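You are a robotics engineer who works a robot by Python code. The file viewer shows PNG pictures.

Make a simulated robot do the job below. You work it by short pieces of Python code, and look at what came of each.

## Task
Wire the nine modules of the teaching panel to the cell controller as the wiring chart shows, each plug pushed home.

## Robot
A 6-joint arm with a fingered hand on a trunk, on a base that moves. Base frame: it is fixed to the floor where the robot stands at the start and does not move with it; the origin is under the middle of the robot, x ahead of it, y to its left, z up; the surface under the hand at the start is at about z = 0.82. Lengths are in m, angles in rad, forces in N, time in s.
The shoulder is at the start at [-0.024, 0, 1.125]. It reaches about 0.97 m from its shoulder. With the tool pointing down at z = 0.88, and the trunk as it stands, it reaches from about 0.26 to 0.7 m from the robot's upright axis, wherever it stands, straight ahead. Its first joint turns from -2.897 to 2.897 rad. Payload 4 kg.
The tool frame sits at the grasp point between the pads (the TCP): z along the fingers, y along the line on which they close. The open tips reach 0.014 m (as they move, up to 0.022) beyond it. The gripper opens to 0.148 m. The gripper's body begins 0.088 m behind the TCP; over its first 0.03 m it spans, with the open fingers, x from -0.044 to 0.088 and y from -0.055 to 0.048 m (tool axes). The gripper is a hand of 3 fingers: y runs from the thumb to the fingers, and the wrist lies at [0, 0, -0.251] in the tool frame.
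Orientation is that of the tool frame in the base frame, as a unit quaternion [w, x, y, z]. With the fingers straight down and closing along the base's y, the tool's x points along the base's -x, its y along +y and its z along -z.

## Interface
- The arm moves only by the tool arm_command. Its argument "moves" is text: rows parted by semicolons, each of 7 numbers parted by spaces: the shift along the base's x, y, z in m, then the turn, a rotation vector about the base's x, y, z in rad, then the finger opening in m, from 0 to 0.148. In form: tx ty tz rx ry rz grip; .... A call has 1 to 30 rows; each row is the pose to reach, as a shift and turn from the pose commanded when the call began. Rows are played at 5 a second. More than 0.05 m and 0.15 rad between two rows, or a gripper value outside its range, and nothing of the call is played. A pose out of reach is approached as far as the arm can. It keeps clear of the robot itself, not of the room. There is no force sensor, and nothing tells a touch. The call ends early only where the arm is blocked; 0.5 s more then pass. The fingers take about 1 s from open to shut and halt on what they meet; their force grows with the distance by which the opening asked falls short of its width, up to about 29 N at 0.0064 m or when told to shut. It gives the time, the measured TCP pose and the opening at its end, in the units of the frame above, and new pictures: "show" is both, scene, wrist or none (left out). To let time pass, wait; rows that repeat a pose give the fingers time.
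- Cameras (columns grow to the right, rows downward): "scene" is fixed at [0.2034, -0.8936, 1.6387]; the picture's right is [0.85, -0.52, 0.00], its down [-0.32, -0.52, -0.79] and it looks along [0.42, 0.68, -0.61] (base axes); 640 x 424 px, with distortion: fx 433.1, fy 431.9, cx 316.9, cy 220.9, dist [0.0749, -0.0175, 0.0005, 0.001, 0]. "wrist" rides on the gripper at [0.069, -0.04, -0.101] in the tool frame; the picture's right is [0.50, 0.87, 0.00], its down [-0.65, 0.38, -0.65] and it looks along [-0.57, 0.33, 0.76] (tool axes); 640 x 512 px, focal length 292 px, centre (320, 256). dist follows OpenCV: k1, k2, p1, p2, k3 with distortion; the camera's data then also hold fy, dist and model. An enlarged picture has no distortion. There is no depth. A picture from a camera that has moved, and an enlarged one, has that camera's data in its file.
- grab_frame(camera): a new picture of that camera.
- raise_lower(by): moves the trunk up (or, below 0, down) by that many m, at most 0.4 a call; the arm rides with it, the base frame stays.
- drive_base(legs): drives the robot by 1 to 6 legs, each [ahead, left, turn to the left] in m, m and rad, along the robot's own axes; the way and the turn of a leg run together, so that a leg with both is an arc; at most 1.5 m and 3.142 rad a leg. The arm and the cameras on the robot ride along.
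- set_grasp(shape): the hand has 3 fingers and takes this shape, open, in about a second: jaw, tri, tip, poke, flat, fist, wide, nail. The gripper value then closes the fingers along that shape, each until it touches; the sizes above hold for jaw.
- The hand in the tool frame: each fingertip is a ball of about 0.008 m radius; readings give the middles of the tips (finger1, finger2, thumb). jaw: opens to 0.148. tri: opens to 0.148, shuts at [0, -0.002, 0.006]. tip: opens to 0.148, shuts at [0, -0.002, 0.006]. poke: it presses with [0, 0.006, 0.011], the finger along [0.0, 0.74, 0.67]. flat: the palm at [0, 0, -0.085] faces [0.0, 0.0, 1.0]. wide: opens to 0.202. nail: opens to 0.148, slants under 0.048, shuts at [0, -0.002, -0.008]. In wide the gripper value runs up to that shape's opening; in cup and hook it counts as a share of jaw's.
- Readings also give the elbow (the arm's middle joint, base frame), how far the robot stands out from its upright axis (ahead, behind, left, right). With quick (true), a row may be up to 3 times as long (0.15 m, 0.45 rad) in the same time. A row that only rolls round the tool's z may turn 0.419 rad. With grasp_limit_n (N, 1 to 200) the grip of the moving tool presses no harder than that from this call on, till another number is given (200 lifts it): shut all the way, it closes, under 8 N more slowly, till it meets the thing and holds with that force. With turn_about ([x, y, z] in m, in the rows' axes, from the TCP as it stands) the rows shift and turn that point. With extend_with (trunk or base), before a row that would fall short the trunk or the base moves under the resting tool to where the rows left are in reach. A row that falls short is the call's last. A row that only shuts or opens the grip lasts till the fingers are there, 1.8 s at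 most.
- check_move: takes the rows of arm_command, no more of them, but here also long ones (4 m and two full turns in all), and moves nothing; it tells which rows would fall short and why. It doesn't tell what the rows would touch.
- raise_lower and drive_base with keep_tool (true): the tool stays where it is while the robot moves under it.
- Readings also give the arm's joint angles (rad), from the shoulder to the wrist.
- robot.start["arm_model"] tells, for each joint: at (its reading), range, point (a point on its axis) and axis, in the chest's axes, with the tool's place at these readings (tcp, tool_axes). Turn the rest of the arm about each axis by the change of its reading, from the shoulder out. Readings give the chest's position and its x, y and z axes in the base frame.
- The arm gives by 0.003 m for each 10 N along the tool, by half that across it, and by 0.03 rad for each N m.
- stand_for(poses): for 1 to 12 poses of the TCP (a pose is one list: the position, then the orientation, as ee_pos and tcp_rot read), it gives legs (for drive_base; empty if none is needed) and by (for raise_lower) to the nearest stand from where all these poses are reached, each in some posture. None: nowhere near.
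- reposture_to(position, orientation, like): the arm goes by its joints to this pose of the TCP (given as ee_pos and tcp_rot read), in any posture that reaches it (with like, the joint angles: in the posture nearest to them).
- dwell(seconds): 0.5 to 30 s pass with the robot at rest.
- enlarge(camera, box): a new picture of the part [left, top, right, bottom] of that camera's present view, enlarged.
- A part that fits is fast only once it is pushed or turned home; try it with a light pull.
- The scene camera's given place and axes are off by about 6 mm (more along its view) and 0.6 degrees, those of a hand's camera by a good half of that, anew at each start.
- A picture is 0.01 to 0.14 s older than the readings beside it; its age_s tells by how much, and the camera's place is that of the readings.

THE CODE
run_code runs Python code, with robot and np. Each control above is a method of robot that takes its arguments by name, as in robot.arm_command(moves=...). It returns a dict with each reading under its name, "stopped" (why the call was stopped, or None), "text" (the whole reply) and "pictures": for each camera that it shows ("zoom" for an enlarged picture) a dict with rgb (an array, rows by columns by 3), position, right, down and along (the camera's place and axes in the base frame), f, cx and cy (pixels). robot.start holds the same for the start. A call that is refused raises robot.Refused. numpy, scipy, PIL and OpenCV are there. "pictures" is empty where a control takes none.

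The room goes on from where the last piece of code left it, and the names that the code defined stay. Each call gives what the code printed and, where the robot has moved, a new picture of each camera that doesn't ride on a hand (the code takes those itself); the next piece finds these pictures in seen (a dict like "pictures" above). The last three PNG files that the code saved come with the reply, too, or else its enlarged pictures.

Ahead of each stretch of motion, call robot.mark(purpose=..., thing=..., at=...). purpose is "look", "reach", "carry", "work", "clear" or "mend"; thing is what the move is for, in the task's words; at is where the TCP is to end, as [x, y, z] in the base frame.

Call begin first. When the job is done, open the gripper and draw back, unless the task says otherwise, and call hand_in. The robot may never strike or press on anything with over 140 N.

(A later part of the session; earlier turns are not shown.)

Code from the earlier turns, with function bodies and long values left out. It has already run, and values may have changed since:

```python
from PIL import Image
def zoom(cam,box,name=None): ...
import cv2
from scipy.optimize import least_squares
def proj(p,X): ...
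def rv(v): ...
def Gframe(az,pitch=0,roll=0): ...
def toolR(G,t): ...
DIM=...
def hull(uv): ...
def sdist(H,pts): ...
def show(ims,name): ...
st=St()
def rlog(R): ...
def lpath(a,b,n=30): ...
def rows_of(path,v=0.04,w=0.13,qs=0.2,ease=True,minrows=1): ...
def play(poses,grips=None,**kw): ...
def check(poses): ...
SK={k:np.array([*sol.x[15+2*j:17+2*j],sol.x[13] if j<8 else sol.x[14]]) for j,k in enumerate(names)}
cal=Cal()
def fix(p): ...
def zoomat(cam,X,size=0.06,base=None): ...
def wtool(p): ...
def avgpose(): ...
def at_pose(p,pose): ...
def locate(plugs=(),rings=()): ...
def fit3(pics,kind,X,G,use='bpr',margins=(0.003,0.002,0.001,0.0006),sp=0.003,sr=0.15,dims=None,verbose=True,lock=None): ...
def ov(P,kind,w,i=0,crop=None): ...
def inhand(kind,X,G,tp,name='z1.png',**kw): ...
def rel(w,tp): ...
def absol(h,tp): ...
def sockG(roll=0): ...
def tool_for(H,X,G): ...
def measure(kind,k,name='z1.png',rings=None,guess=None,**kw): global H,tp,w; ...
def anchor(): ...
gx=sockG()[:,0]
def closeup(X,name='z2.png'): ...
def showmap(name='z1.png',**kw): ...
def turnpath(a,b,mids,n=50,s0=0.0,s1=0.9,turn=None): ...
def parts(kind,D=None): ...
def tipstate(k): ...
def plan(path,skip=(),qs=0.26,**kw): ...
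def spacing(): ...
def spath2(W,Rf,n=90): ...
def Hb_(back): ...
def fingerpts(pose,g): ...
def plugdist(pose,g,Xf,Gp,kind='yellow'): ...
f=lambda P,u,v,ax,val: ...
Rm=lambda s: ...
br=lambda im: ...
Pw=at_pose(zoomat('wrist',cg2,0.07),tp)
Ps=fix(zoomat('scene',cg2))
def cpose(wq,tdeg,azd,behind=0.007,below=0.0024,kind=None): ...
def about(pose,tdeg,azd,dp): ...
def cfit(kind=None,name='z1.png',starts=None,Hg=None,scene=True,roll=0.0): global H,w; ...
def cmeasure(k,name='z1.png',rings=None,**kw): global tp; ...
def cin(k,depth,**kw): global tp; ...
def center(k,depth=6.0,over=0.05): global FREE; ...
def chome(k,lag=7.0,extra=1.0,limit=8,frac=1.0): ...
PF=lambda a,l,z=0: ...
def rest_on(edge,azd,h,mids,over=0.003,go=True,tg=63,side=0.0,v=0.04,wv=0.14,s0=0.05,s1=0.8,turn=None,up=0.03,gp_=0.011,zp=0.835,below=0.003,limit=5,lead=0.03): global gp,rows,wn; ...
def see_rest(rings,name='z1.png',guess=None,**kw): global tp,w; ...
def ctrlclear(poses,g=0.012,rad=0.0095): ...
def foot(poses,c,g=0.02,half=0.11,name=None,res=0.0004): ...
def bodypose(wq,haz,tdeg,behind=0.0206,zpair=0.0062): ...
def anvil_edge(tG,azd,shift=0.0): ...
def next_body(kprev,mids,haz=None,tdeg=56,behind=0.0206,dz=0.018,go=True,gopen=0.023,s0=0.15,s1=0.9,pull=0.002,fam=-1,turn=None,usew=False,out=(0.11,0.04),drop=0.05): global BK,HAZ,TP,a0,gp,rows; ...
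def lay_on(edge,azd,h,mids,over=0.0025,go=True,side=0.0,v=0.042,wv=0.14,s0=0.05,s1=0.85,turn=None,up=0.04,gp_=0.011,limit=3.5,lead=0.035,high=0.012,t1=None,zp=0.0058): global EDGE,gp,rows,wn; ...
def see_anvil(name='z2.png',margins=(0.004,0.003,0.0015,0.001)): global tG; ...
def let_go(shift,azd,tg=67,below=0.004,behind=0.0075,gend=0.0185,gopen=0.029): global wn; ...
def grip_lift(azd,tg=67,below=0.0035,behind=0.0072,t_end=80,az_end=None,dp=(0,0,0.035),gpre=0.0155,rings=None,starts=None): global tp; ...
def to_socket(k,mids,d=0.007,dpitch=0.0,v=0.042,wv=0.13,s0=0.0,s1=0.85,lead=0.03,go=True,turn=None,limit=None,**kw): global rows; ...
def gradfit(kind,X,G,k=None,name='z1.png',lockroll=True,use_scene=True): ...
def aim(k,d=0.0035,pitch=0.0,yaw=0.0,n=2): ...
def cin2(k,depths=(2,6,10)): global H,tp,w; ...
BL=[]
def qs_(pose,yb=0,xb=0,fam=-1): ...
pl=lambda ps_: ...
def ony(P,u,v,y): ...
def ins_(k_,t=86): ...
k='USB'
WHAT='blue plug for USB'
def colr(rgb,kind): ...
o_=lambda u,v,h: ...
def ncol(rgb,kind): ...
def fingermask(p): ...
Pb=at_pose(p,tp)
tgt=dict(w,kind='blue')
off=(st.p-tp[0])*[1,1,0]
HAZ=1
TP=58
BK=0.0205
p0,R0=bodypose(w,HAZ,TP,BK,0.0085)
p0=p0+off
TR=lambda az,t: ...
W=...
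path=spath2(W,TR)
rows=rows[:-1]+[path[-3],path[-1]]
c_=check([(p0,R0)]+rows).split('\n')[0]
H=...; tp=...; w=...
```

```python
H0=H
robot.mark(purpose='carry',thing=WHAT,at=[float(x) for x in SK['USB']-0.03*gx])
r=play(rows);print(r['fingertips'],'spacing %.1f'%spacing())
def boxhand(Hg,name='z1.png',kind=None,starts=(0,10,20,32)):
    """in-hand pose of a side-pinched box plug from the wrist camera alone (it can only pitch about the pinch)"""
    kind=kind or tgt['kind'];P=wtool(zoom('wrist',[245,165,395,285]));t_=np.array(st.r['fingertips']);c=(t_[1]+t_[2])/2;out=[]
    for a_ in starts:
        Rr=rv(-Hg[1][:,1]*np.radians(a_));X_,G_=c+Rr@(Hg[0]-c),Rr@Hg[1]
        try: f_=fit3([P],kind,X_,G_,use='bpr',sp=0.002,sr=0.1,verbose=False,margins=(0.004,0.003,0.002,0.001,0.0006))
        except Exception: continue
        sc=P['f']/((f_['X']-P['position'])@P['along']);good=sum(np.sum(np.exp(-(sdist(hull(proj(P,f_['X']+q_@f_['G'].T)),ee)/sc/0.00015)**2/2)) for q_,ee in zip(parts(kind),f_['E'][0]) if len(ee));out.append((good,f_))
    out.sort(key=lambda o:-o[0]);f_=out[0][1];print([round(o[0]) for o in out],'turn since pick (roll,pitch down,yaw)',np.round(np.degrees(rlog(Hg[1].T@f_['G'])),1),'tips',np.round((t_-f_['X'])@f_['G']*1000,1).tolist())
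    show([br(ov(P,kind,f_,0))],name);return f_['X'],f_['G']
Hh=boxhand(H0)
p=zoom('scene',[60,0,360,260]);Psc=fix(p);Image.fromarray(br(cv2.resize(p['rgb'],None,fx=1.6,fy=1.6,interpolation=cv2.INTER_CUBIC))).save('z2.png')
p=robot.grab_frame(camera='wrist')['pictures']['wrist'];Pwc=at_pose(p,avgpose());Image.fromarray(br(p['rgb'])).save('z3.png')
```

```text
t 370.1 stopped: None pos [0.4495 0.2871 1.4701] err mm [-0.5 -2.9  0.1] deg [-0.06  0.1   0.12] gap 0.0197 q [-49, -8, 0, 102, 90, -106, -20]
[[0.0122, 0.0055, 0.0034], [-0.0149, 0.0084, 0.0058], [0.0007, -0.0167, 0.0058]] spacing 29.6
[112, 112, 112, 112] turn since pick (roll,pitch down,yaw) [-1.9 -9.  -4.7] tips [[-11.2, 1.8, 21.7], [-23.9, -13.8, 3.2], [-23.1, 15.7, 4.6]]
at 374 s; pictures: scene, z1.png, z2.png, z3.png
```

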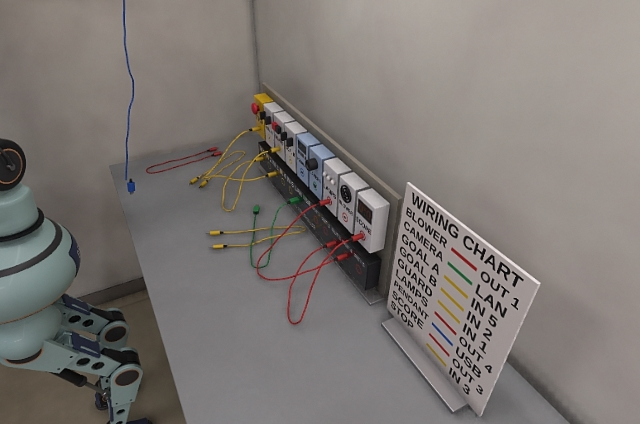

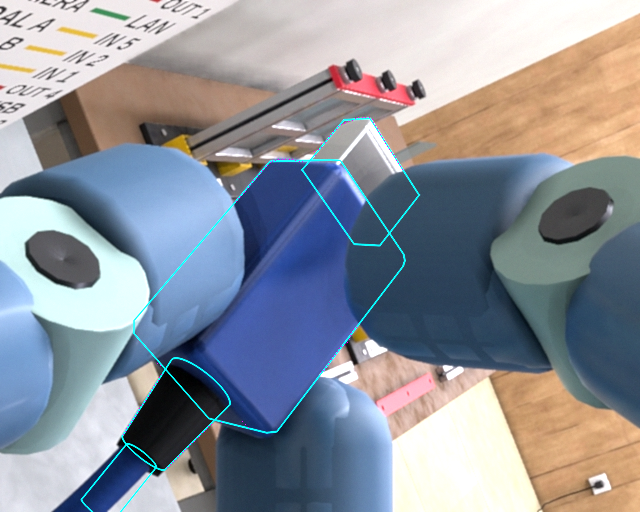

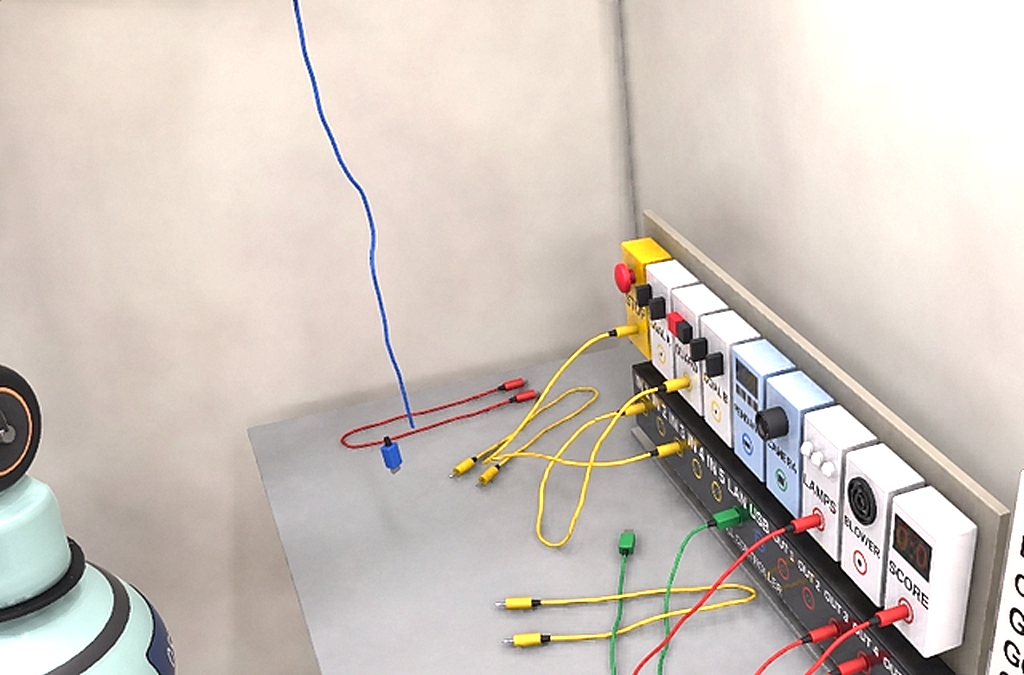

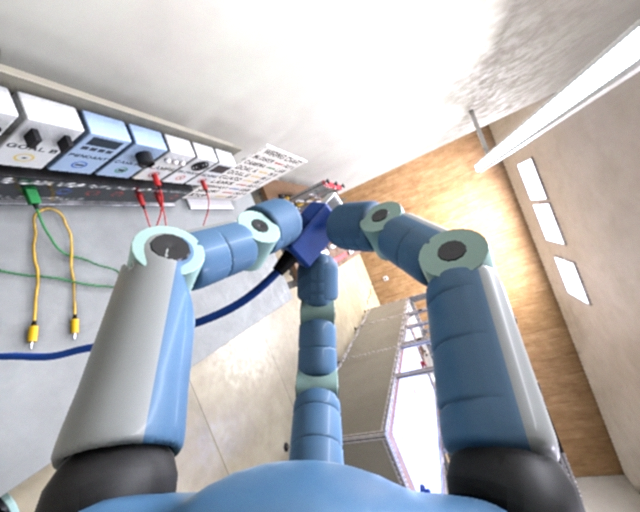

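```python
pe,Re=bodypose(dict(X=np.array([0.50,-0.052,0.827]),a=np.radians(-22)),-22,49,0.024,0.0125)
W=[[0.45,0.29,1.47,-58,87],[0.45,0.225,1.395,-60,82],[0.445,0.14,1.27,-62,72],[0.43,0.05,1.14,-63,62],[0.42,-0.03,1.01,-58,54],[0.44,-0.055,0.90,-38,50],list(pe+[-0.004,0,0.012])+[-23,49]]
path=spath2(W,TR);rows,Q,E=rows_of(path,qs=0.26,v=0.049,w=0.145);rows=rows+[(pe,Re)]
c_=check(rows).split('\n')[0];print(c_,len(rows))
if 'every row' in c_:
    r=play(rows);print(r['fingertips'],'spacing %.1f'%spacing())
im,g=showmap('z2.png',x0=0.25,x1=0.85,y0=-0.25,y1=0.70)
Hh=boxhand(H0)
```

```text
every row is in reach 20
t 382.2 stopped: None pos [ 0.4789 -0.0454  0.8427] err mm [-0.1 -1.9  1. ] deg [ 0.39 -0.19  0.26] gap 0.0189 q [40, 41, 0, 132, -22, -50, 67]
[[0.0111, 0.0068, 0.0041], [-0.0149, 0.0084, 0.0058], [0.0004, -0.0164, 0.0046]] spacing 29.2
[108, 108, 107, 107] turn since pick (roll,pitch down,yaw) [ -0.3 -11.8  -5.6] tips [[-11.2, 1.5, 20.7], [-24.8, -13.1, 4.0], [-25.5, 16.0, 5.2]]
at 382 s; pictures: scene, z2.png, z1.png
```

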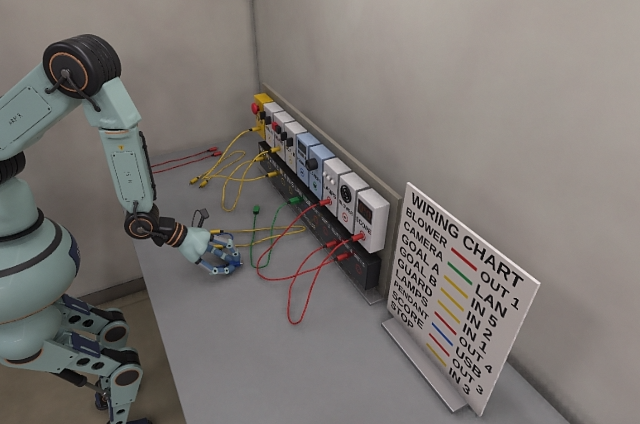

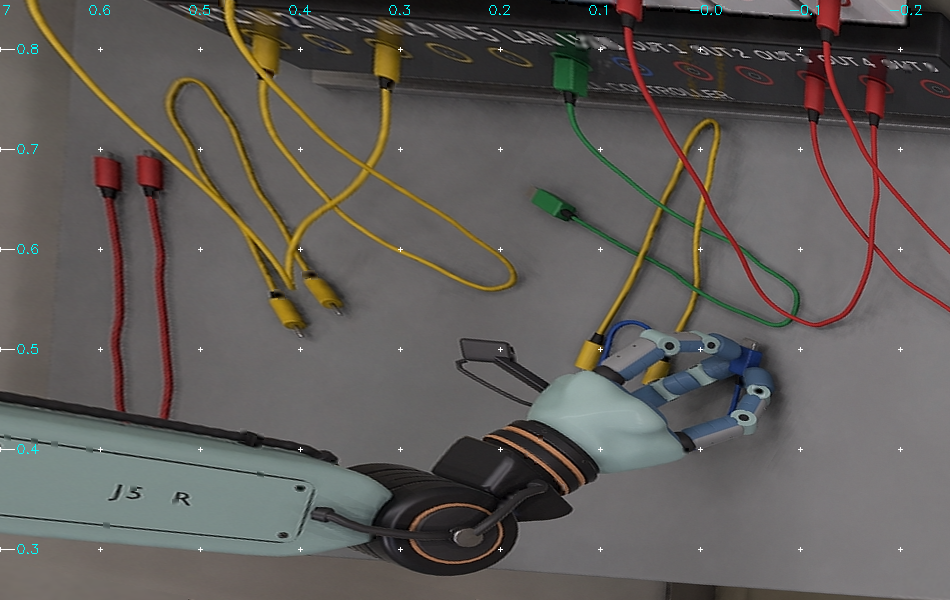

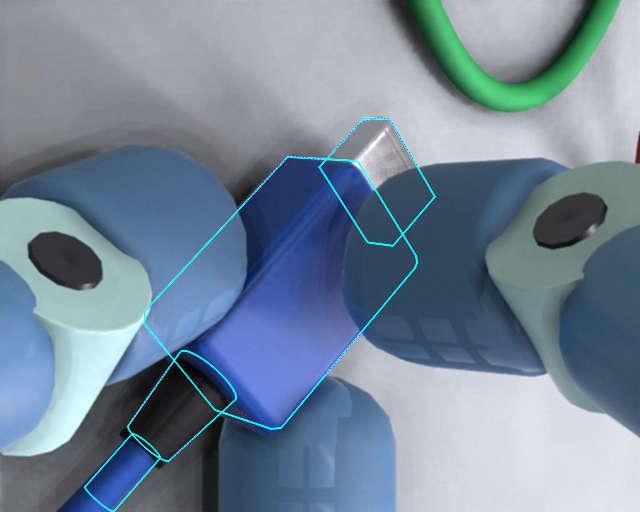

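```python
p=zoom('scene',[120,190,270,289]);Image.fromarray(br(cv2.resize(p['rgb'],None,fx=2,fy=2,interpolation=cv2.INTER_CUBIC))).save('z2.png')
p=robot.grab_frame(camera='wrist')['pictures']['wrist'];Image.fromarray(br(cv2.resize(p['rgb'],(1280,1024),interpolation=cv2.INTER_CUBIC))).save('z3.png')
tp=locate([],['USB','OUT1','OUT2','IN5','IN4'])
w=inhand('blue',*absol(Hh,tp),tp,'z1.png',use='bpr',margins=(0.003,0.002,0.001,0.0006))
```

```text
true [ 0.4787 -0.045   0.8423] true-cmd mm [-0.26 -1.54  0.55] [ 0.39 -0.07  0.17] 0
blue front [ 0.499  -0.0534  0.8318] az -21.7 pitch 4.9 roll -3.8 res 0.14 [[43, 37, 34, 0], [23, 34, 9, 0]] sd mm [0.11 0.06 0.08] deg [1.3 0.4 0.3] {}
tips rel plug mm [[-8.8, -1.3, 18.3], [-23.3, -14.5, 1.0], [-23.4, 14.5, 4.6]]
at 382 s; pictures: z2.png, z3.png, z1.png
```

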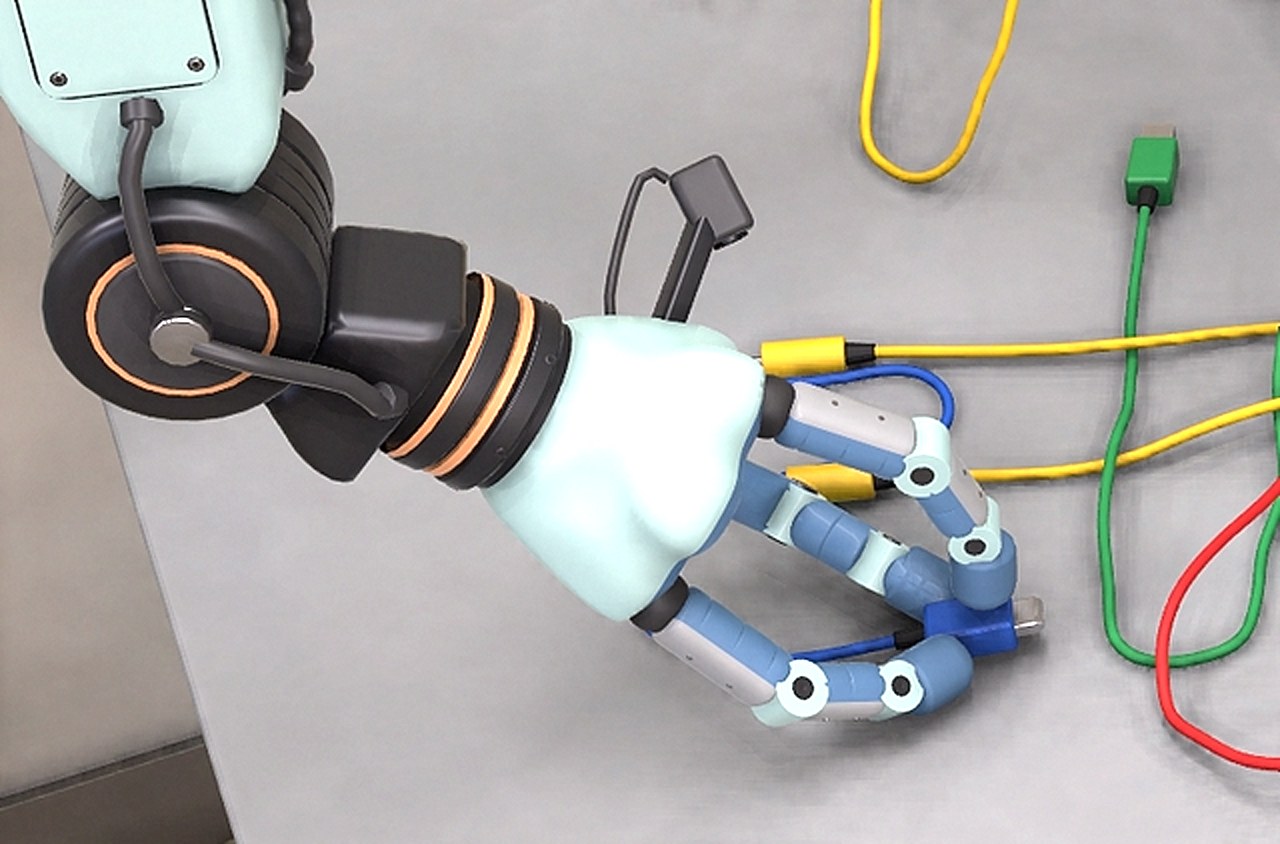

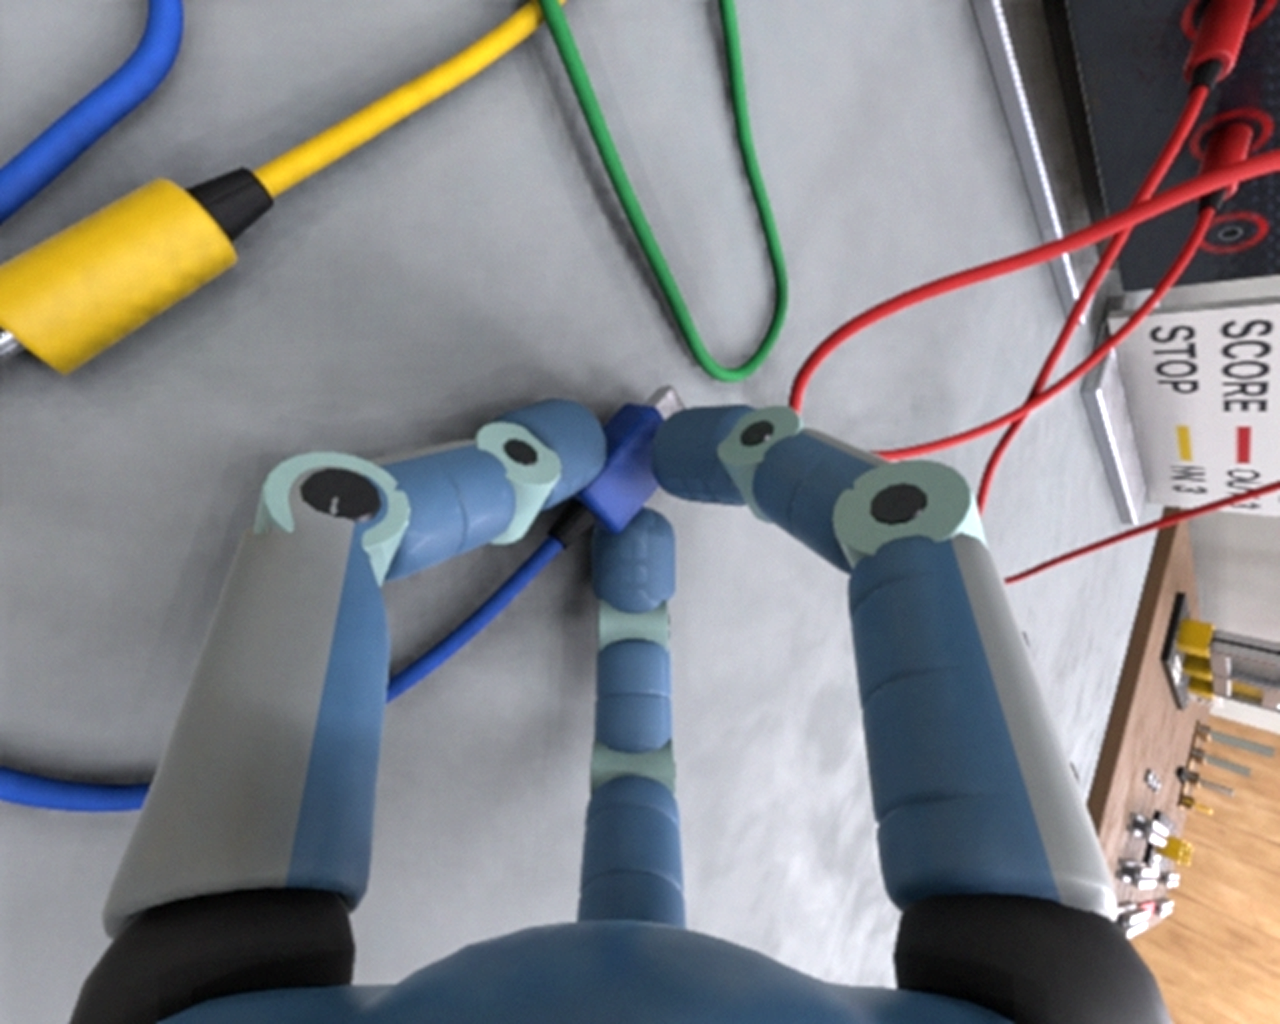

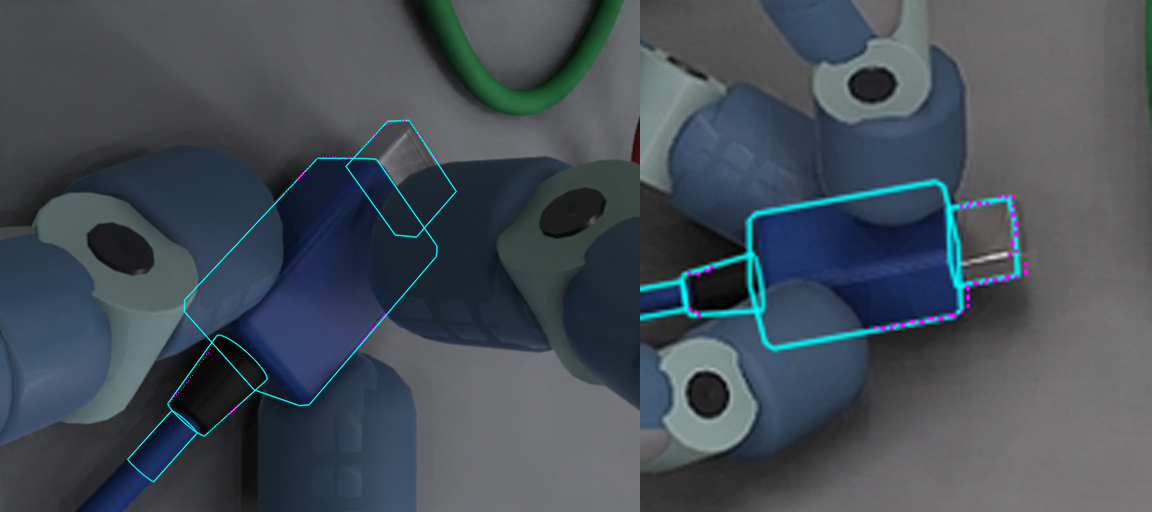

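```python
wq=dict(X=w['X'].copy(),a=np.radians(-22));off=(st.p-tp[0])*[1,1,0];HAZ=-21;TP=57;BK=0.0225
p0,R0=bodypose(wq,HAZ,TP,BK,0.0066);p0=p0+off;a_=(st.p.copy(),st.R.copy());L_=lpath(a_,(p0,R0),11)
robot.mark(purpose='mend',thing=WHAT+': grip it afresh',at=[float(x) for x in p0])
r=play([(a_[0]-[0,0,0.0015],a_[1]),(L_[5][0]+[0,0,0.001],L_[4][1]),(p0+[0,0,0.001],R0),(p0,R0),(p0,R0),(p0,R0)],[0.028,0.028,0.025,0.012,0.012,0.012],grasp_limit_n=10);print(r['fingertips'],'spacing %.1f'%spacing())
tp=avgpose();X_=w['X'].copy();X_[2]=0.8274
w=inhand('blue',X_,Gframe(np.radians(-22)),tp,'z1.png',use='bpr',margins=(0.003,0.002,0.001,0.0006));H=rel(w,tp);H0=H
```

```text
t 383.9 stopped: None pos [ 0.4785 -0.0435  0.838 ] err mm [-0.1  0.   2.1] deg [ 0.1  -0.1   0.21] gap 0.0177 q [41, 47, 0, 133, -21, -65, 63]
[[0.0036, 0.0031, -0.0007], [-0.0127, 0.0112, 0.0051], [0.0003, -0.0136, 0.0046]] spacing 28.0
blue front [ 0.4999 -0.0517  0.8275] az -16.4 pitch 0.8 roll -5.3 res 0.12 [[18, 55, 10, 0], [24, 22, 8, 0]] sd mm [0.14 0.12 0.12] deg [1.7 0.3 0.3] {}
tips rel plug mm [[-20.7, -1.2, 14.6], [-22.7, -15.1, 1.6], [-21.6, 12.8, 3.6]]
at 384 s; pictures: scene, z1.png
```

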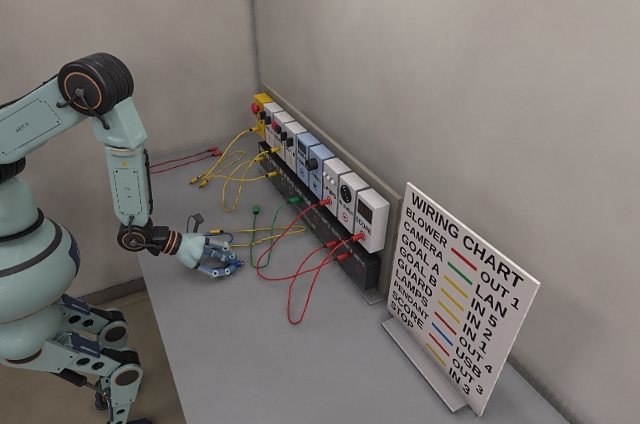

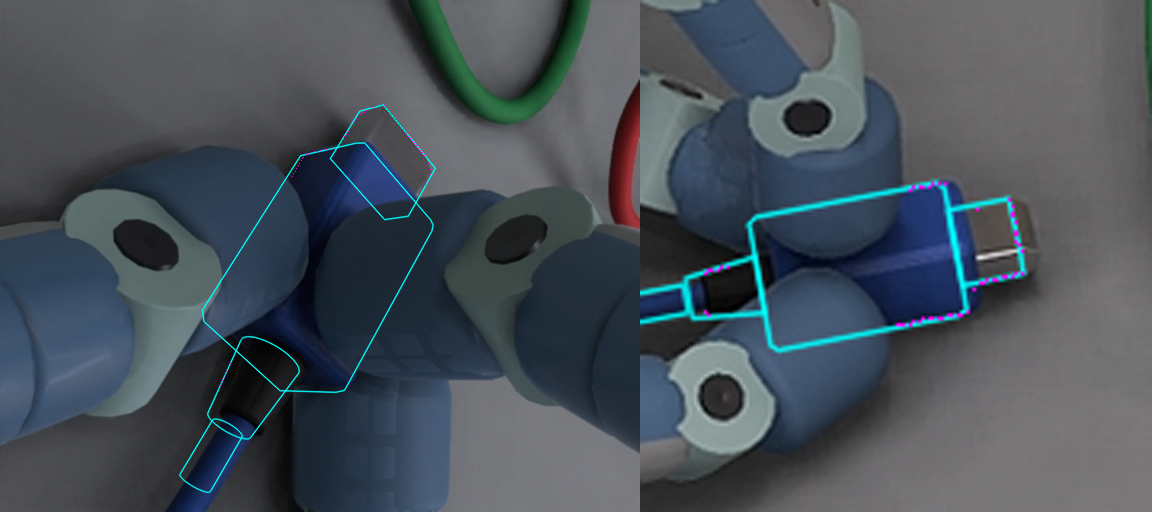

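```python
p0=p0+0.0012*Gframe(np.radians(-20))[:,0]
r=play([(p0+[0,0,0.0015],R0),(p0+[0,0,0.0015],R0),(p0,R0),(p0,R0),(p0,R0),(p0,R0)],[0.028,0.028,0.025,0.013,0.013,0.013],grasp_limit_n=7.5);print(r['fingertips'],'spacing %.1f'%spacing())
tp=avgpose();X_=w['X']+0.002*w['G'][:,0];X_[2]=0.8274
w=inhand('blue',X_,Gframe(np.radians(-19)),tp,'z1.png',use='bpr',margins=(0.003,0.002,0.001,0.0006),sr=0.08);H=rel(w,tp);H0=H
```

```text
t 385.4 stopped: None pos [ 0.4793 -0.0449  0.8356] err mm [-0.4 -1.  -0.3] deg [ 0.14 -0.03  0.08] gap 0.0189 q [41, 47, 0, 133, -21, -64, 63]
[[0.0047, 0.0031, 0.001], [-0.013, 0.0125, 0.006], [0.0005, -0.014, 0.0042]] spacing 29.8
blue front [ 0.503  -0.0534  0.8273] az -17.7 pitch 1.4 roll -9.7 res 0.10 [[12, 8, 12, 0], [36, 28, 9, 0]] sd mm [0.14 0.11 0.16] deg [2.1 0.3 0.3] {}
tips rel plug mm [[-20.7, -1.4, 13.6], [-23.5, -16.1, -0.7], [-24.2, 13.3, 4.1]]
at 385 s; pictures: scene, z1.png
```

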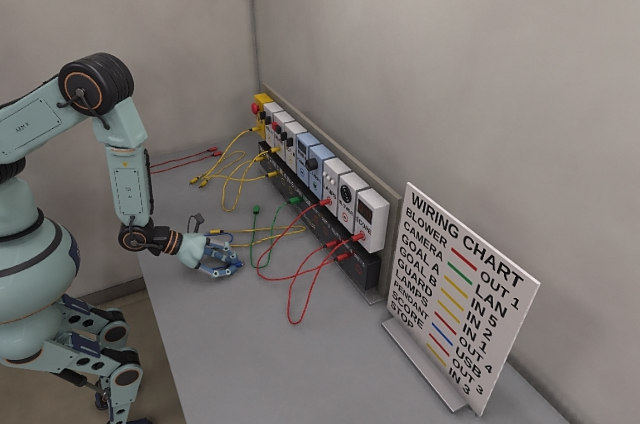

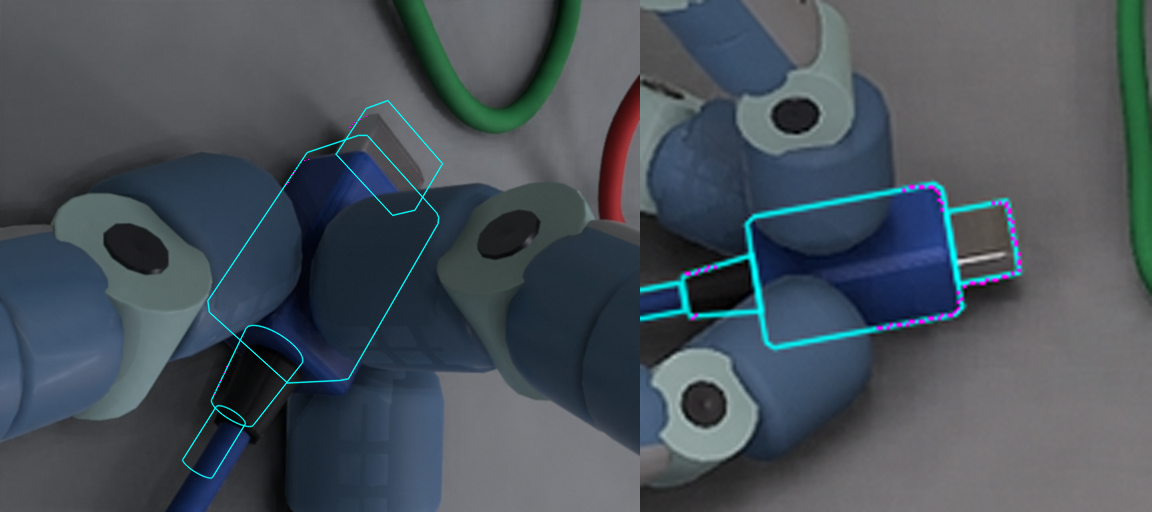

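```python
Hg=(H[0],H[1]);H0=boxhand(Hg,starts=(0,))
robot.mark(purpose='carry',thing=WHAT,at=[float(x) for x in SK['USB']-0.03*gx])
r=play([(p0+[0,0,0.006],R0),(p0+[-0.003,0,0.035],R0)]);print(r['fingertips'],'spacing %.1f'%spacing())
Hh=boxhand(H0,starts=(0,8,-8));tp=avgpose();print(np.degrees(rlog(Gframe(np.radians(-21)).T@absol(Hh,tp)[1])))
```

```text
[64] turn since pick (roll,pitch down,yaw) [ 4.5  1.8 -0.1] tips [[-26.0, 4.3, 22.2], [-28.4, -11.5, 9.0], [-29.2, 18.2, 11.4]]
t 386.3 stopped: None pos [ 0.4766 -0.0449  0.8703] err mm [-0.1 -1.  -0.6] deg [-0.01  0.29 -0.19] gap 0.0175 q [41, 41, 0, 136, -23, -61, 64]
[[0.008, 0.0049, 0.0027], [-0.0145, 0.0104, 0.0055], [-0.0004, -0.0164, 0.0044]] spacing 30.3
[94, 94, 94] turn since pick (roll,pitch down,yaw) [ 4.6  2.2 -2.2] tips [[-18.4, 1.7, 19.6], [-24.7, -14.0, 3.6], [-25.9, 16.3, 3.5]]
[-0.8131  2.736   0.6049]
at 386 s; pictures: scene, z1.png
```

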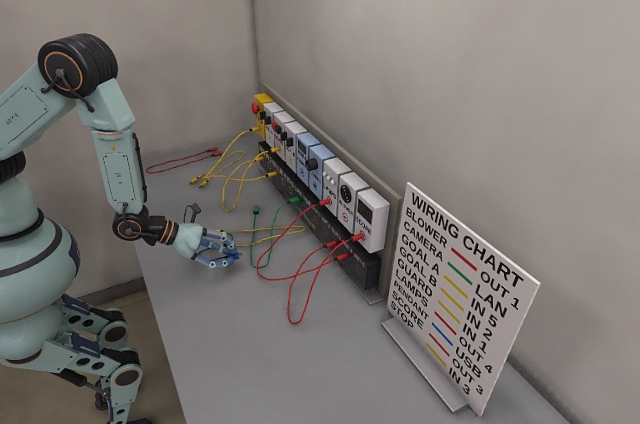

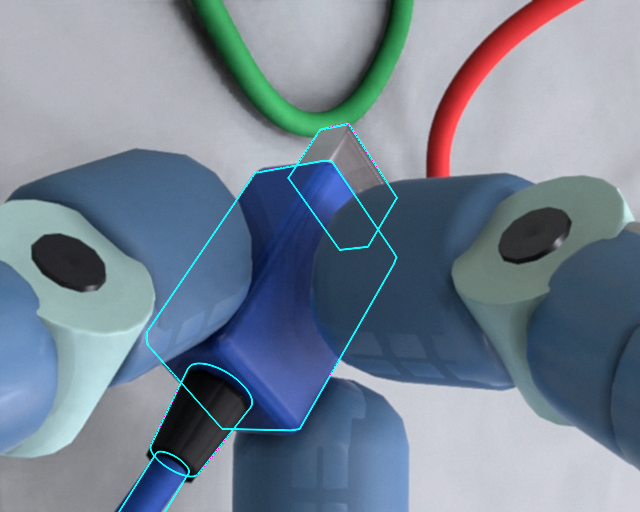

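```python
H=Hh;anchor()
def box_to_socket(k,mids,d=0.008,dpitch=0.0,v=0.045,wv=0.13,s0=0.0,s1=0.8,lead=0.03,go=True,turn=None):
    global rows
    kind=tgt['kind'];G_=Gframe(cal.az,np.radians(dpitch));Xt=SK[k]-d*gx-DIM[kind]['pl']*G_[:,0]
    e_=tool_for(H,Xt,G_);a_=(st.p.copy(),st.R.copy())
    path=turnpath(a_,e_,[np.array(m) for m in mids]+[e_[0]-lead*gx],s0=s0,s1=s1,turn=turn,n=60)
    rows=plan(path,v=v,w=wv);c_=check(rows).split('\n')[0]
    tipd=[-(p_+R_@(H[0]+DIM[kind]['pl']*H[1][:,0])-SK[k])@gx*1000 for p_,R_ in rows];print(c_,'pin to face',np.round(tipd,0))
    if not go or 'every row' not in c_ or min(tipd)<2.5: print([np.round(p_,3).tolist() for p_,_ in rows]);return
    robot.mark(purpose='carry',thing=WHAT,at=[float(x) for x in e_[0]])
    r=play(rows);print(r['fingertips'],'spacing %.1f'%spacing());return bmeasure(k)
def bmeasure(k,**kw):
    global H
    H=boxhand(H,name=None,starts=(0,7,-5));e=measure(tgt['kind'],k,margins=(0.003,0.002,0.001,0.0006),use=kw.get('use','bpr'),sr=0.08);anchor();print(tipstate(k));closeup(SK[k]-0.012*gx);return e
_show_old=show
def show(ims,name):
    if name: return _show_old(ims,name)
box_to_socket(k,[(0.475,-0.04,0.99),(0.58,-0.025,0.96)],dpitch=-2)
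```

```text
q start [41, 41, 0, 136, -22, -61, 64] end [28, 43, 0, 104, -39, -36, 84] min|q6| 36 limit margin 10 ikerr 0.0000
clear {'panel': (0.018, 'tips', 1.0), 'board': (0.058, 'tips', 1.0), 'plugs': (0.018, 'knuckle', 1.0)}
8 rows
every row is in reach pin to face [223. 208. 172. 130.  91.  52.  20.   8.]
t 388.4 stopped: None pos [ 0.6935 -0.0072  0.9071] err mm [-0.9 -0.1 -2.7] deg [ 0.04  0.14 -0.27] gap 0.0166 q [28, 43, 0, 104, -39, -36, 84]
[[0.0046, 0.0026, 0.0021], [-0.0124, 0.0116, 0.0056], [-0.0001, -0.0139, 0.0046]] spacing 28.3
[84, 81, 80] turn since pick (roll,pitch down,yaw) [-3.1 -7.1  7.8] tips [[-19.7, 3.0, 16.3], [-25.5, -11.9, 5.2], [-23.3, 16.3, 5.8]]
true [ 0.6937 -0.0079  0.9085] true-cmd mm [-0.69 -0.81 -1.32] [-0.06  0.17 -0.27] 3
blue front [ 0.7179 -0.0099  0.8993] az 4.7 pitch 10.8 roll -5.3 res 0.13 [[28, 40, 42, 0], [19, 12, 9, 0]] sd mm [0.21 0.11 0.19] deg [2.9 0.4 0. ] {}
tips rel plug mm [[-16.7, 1.7, 16.1], [-23.9, -12.8, 5.2], [-21.2, 15.4, 6.4]]
TIP rel socket mm [-9.68  2.42  5.25] front gap 18.12 roll,pitch(down+),yaw [ -4.4 -11.2   8.4]
(array([-9.6752,  2.4222,  5.2483]), array([-48.8777,  -3.7468,  -2.3194]))
at 389 s; pictures: scene, z1.png, z2.png
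```

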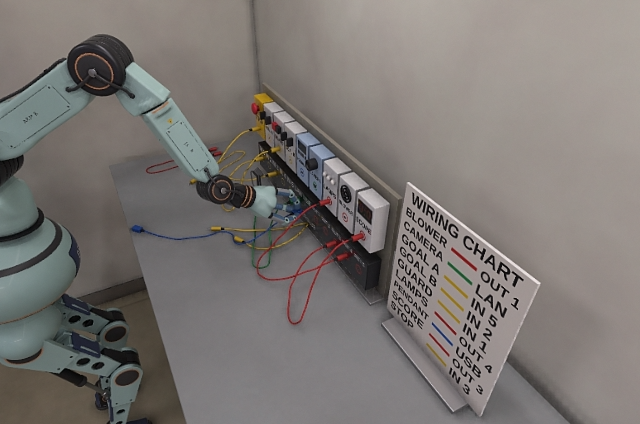

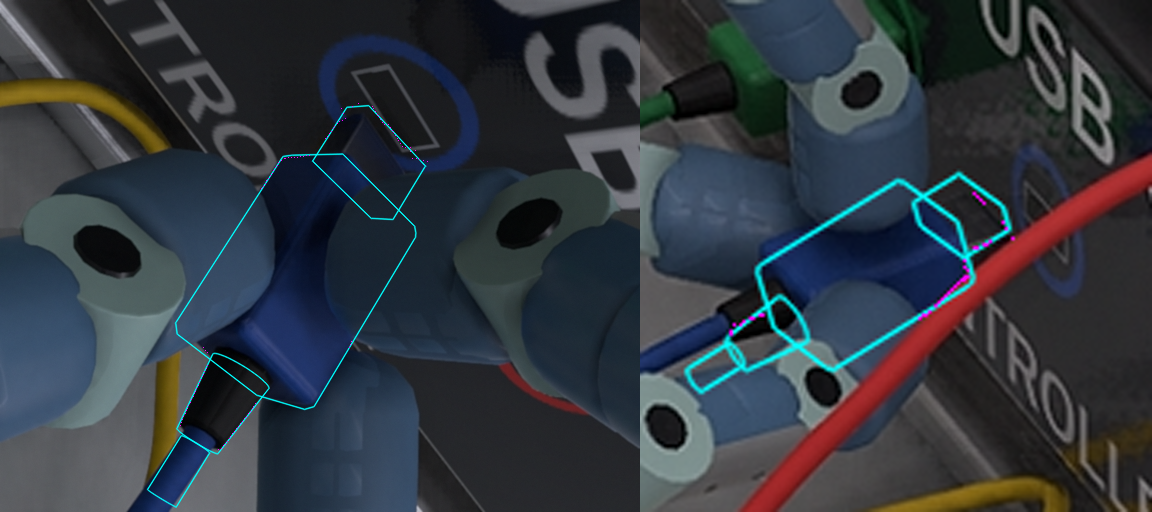

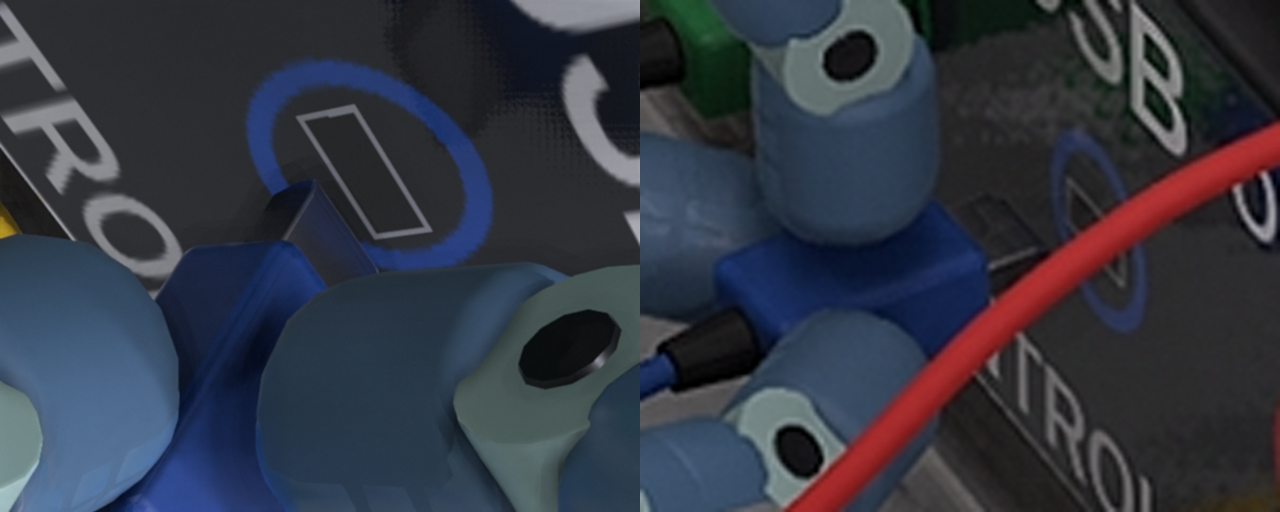

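```python
def enh(p,f=2,g=0.6):
    im=p['rgb'].astype(float)/255;im=np.clip(im/np.percentile(im,99),0,1)**g*255;return cv2.resize(im.astype(np.uint8),None,fx=f,fy=f,interpolation=cv2.INTER_CUBIC)
def wire(im,P,kind,X,G,f=2,off=(0,0),col=(0,255,255)):
    D=DIM[kind]
    for x0,x1,wd,h in((-D['L'],0,D['w'],D['h']),(0,D['pl'],D['pw'],D['ph'])):
        pts=np.array([[x,y,z] for x in(x0,x1) for y in(-wd/2,wd/2) for z in(-h/2,h/2)]);uv=(proj(P,X+pts@G.T)-off)*f
        for i in range(8):
            for j in range(i):
                if bin(i^j).count('1')==1: cv2.line(im,tuple(np.round(uv[i]).astype(int)),tuple(np.round(uv[j]).astype(int)),col,1)
    return im
def bviews(X):
    global Pw,Ps,so
    Pw=at_pose(zoomat('wrist',X-0.008*gx,0.05),tp);Ps=fix(zoomat('scene',X));so=proj(Ps,X-0.008*gx).astype(int)-[80,64]
    return enh(Pw),cv2.resize(enh(Ps,1)[so[1]:so[1]+128,so[0]:so[0]+160],None,fx=8,fy=8,interpolation=cv2.INTER_CUBIC)
a_,b_=bviews(w['X']);Image.fromarray(a_).save('z1.png');Image.fromarray(b_).save('z2.png')
im,g=showmap('z3.png',x0=0.22,x1=0.75,y0=-0.2,y1=0.45)
```

```text
at 389 s; pictures: z1.png, z2.png, z3.png
```

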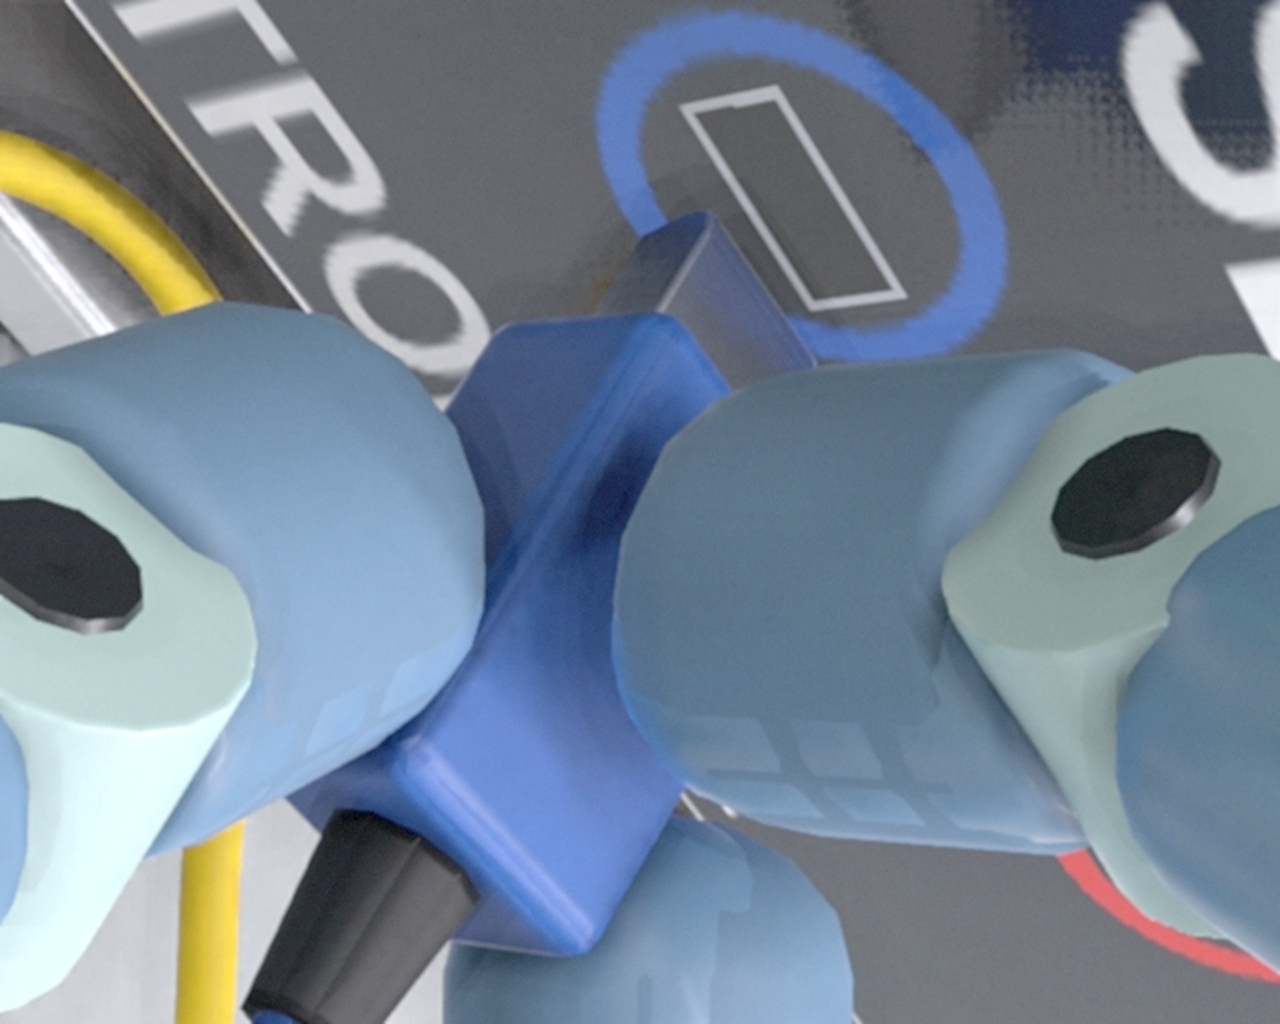

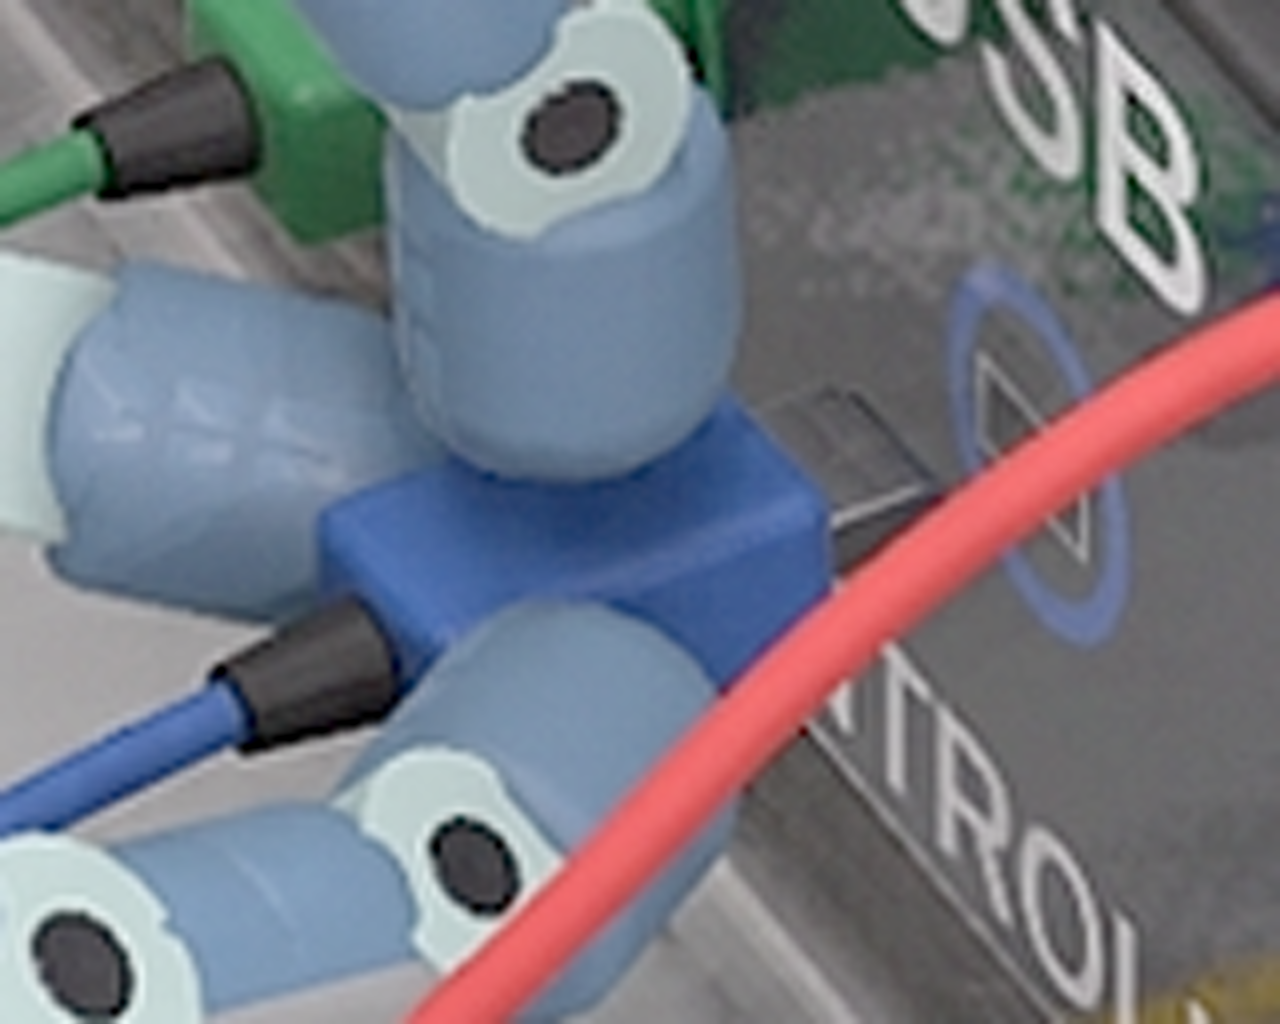

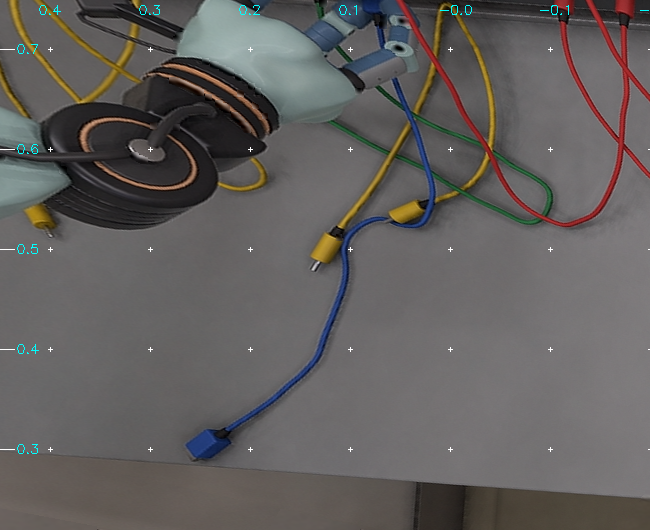

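```python
def seg(*S,n=5): return np.concatenate([np.linspace(S[i],S[i+1],n) for i in range(0,len(S),2)]) if S else np.zeros((0,2))
def manfit(kind,X,G,Wp,Sp,wt=(1,0.5,0.6),name=('z1.png','z2.png')):
    global w,H
    B=parts(kind);get=lambda x:(X+G@x[:3],G@rv(x[3:]));Ew=[q/2 for q in Wp];Es=[q/8+so for q in Sp]
    def f(x):
        X_,G_=get(x);r=[]
        for P,E in((Pw,Ew),(Ps,Es)):
            sc=P['f']/((X_-P['position'])@P['along'])
            for q_,ee,k_ in zip(B,E,wt):
                if len(ee): r.append(k_*sdist(hull(proj(P,X_+q_@G_.T)),ee)/sc*1000)
        return np.concatenate(r+[x/np.r_[[0.005]*3,[0.2]*3]*0.2])
    s=least_squares(f,np.zeros(6),loss='soft_l1',f_scale=0.2,x_scale=np.r_[[0.001]*3,[0.04]*3]);X_,G_=get(s.x);sd=np.sqrt(np.diag(np.linalg.inv(s.jac.T@s.jac)))*0.3
    w=dict(X=X_,G=G_,a=np.arctan2(G_[1,0],G_[0,0]),p=np.arcsin(G_[2,0]));H=rel(w,tp)
    print('res %.2f max %.2f'%(np.median(np.abs(s.fun)),np.abs(s.fun).max()),'sd',np.round(sd[:3]*1000,2),np.round(np.degrees(sd[3:]),1));breport()
    a_=wire(enh(Pw),Pw,kind,X_,G_);b_=wire(cv2.resize(enh(Ps,1)[so[1]:so[1]+128,so[0]:so[0]+160],None,fx=8,fy=8,interpolation=cv2.INTER_CUBIC),Ps,kind,X_,G_,8,so)
    for im,P,f_,o in((a_,Pw,2,0),(b_,Ps,8,so)): cv2.drawMarker(im,tuple(((proj(P,SK[k])-o)*f_).astype(int)),(255,0,0),cv2.MARKER_CROSS,24,2)
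    show([cv2.resize(a_,(800,640),interpolation=cv2.INTER_AREA),cv2.resize(b_,(800,640),interpolation=cv2.INTER_AREA)],name[0])
def breport():
    print('tips rel plug mm',[np.round(w['G'].T@(tp[0]+tp[1]@np.array(t_)-w['X'])*1000,1).tolist() for t_ in st.r['fingertips']])
    print('TIP',np.round(tipstate(k)[0],2),'tail',np.round(tipstate(k)[1],1),'front gap %.2f'%(-(w['X']-SK[k])@gx*1000),'roll,pitch(down+),yaw',np.round(np.degrees(rlog(sockG().T@w['G'])),1))
Wp=[seg((512,324),(650,313),(492,337),(450,407),(686,327),(728,389),(678,797),(600,935),(565,953),(458,941),(292,802),(320,828)),seg((634,250),(603,308),(720,224),(812,355)),seg((335,822),(249,1000),(470,908),(388,1003))]
Sp=[seg((320,530),(322,580),(345,496),(440,462),(742,405),(818,488),(829,515),(831,585)),seg((762,412),(815,393),(852,395),(930,480)),seg((342,601),(220,672),(382,713),(255,751))]
manfit('blue',w['X'],Gframe(np.radians(0),np.radians(6)),Wp,Sp)
```

```text
res 0.15 max 0.44 sd [0.08 0.15 0.2 ] [1.8 0.5 0.4]
tips rel plug mm [[-19.7, 2.7, 14.9], [-23.5, -13.7, 4.9], [-23.7, 14.6, 3.0]]
TIP [-8.99  0.43  1.78] tail [-49.3  -1.4   0.8] front gap 17.67 roll,pitch(down+),yaw [ 2.1 -1.3  2.7]
at 389 s; pictures: z1.png
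```

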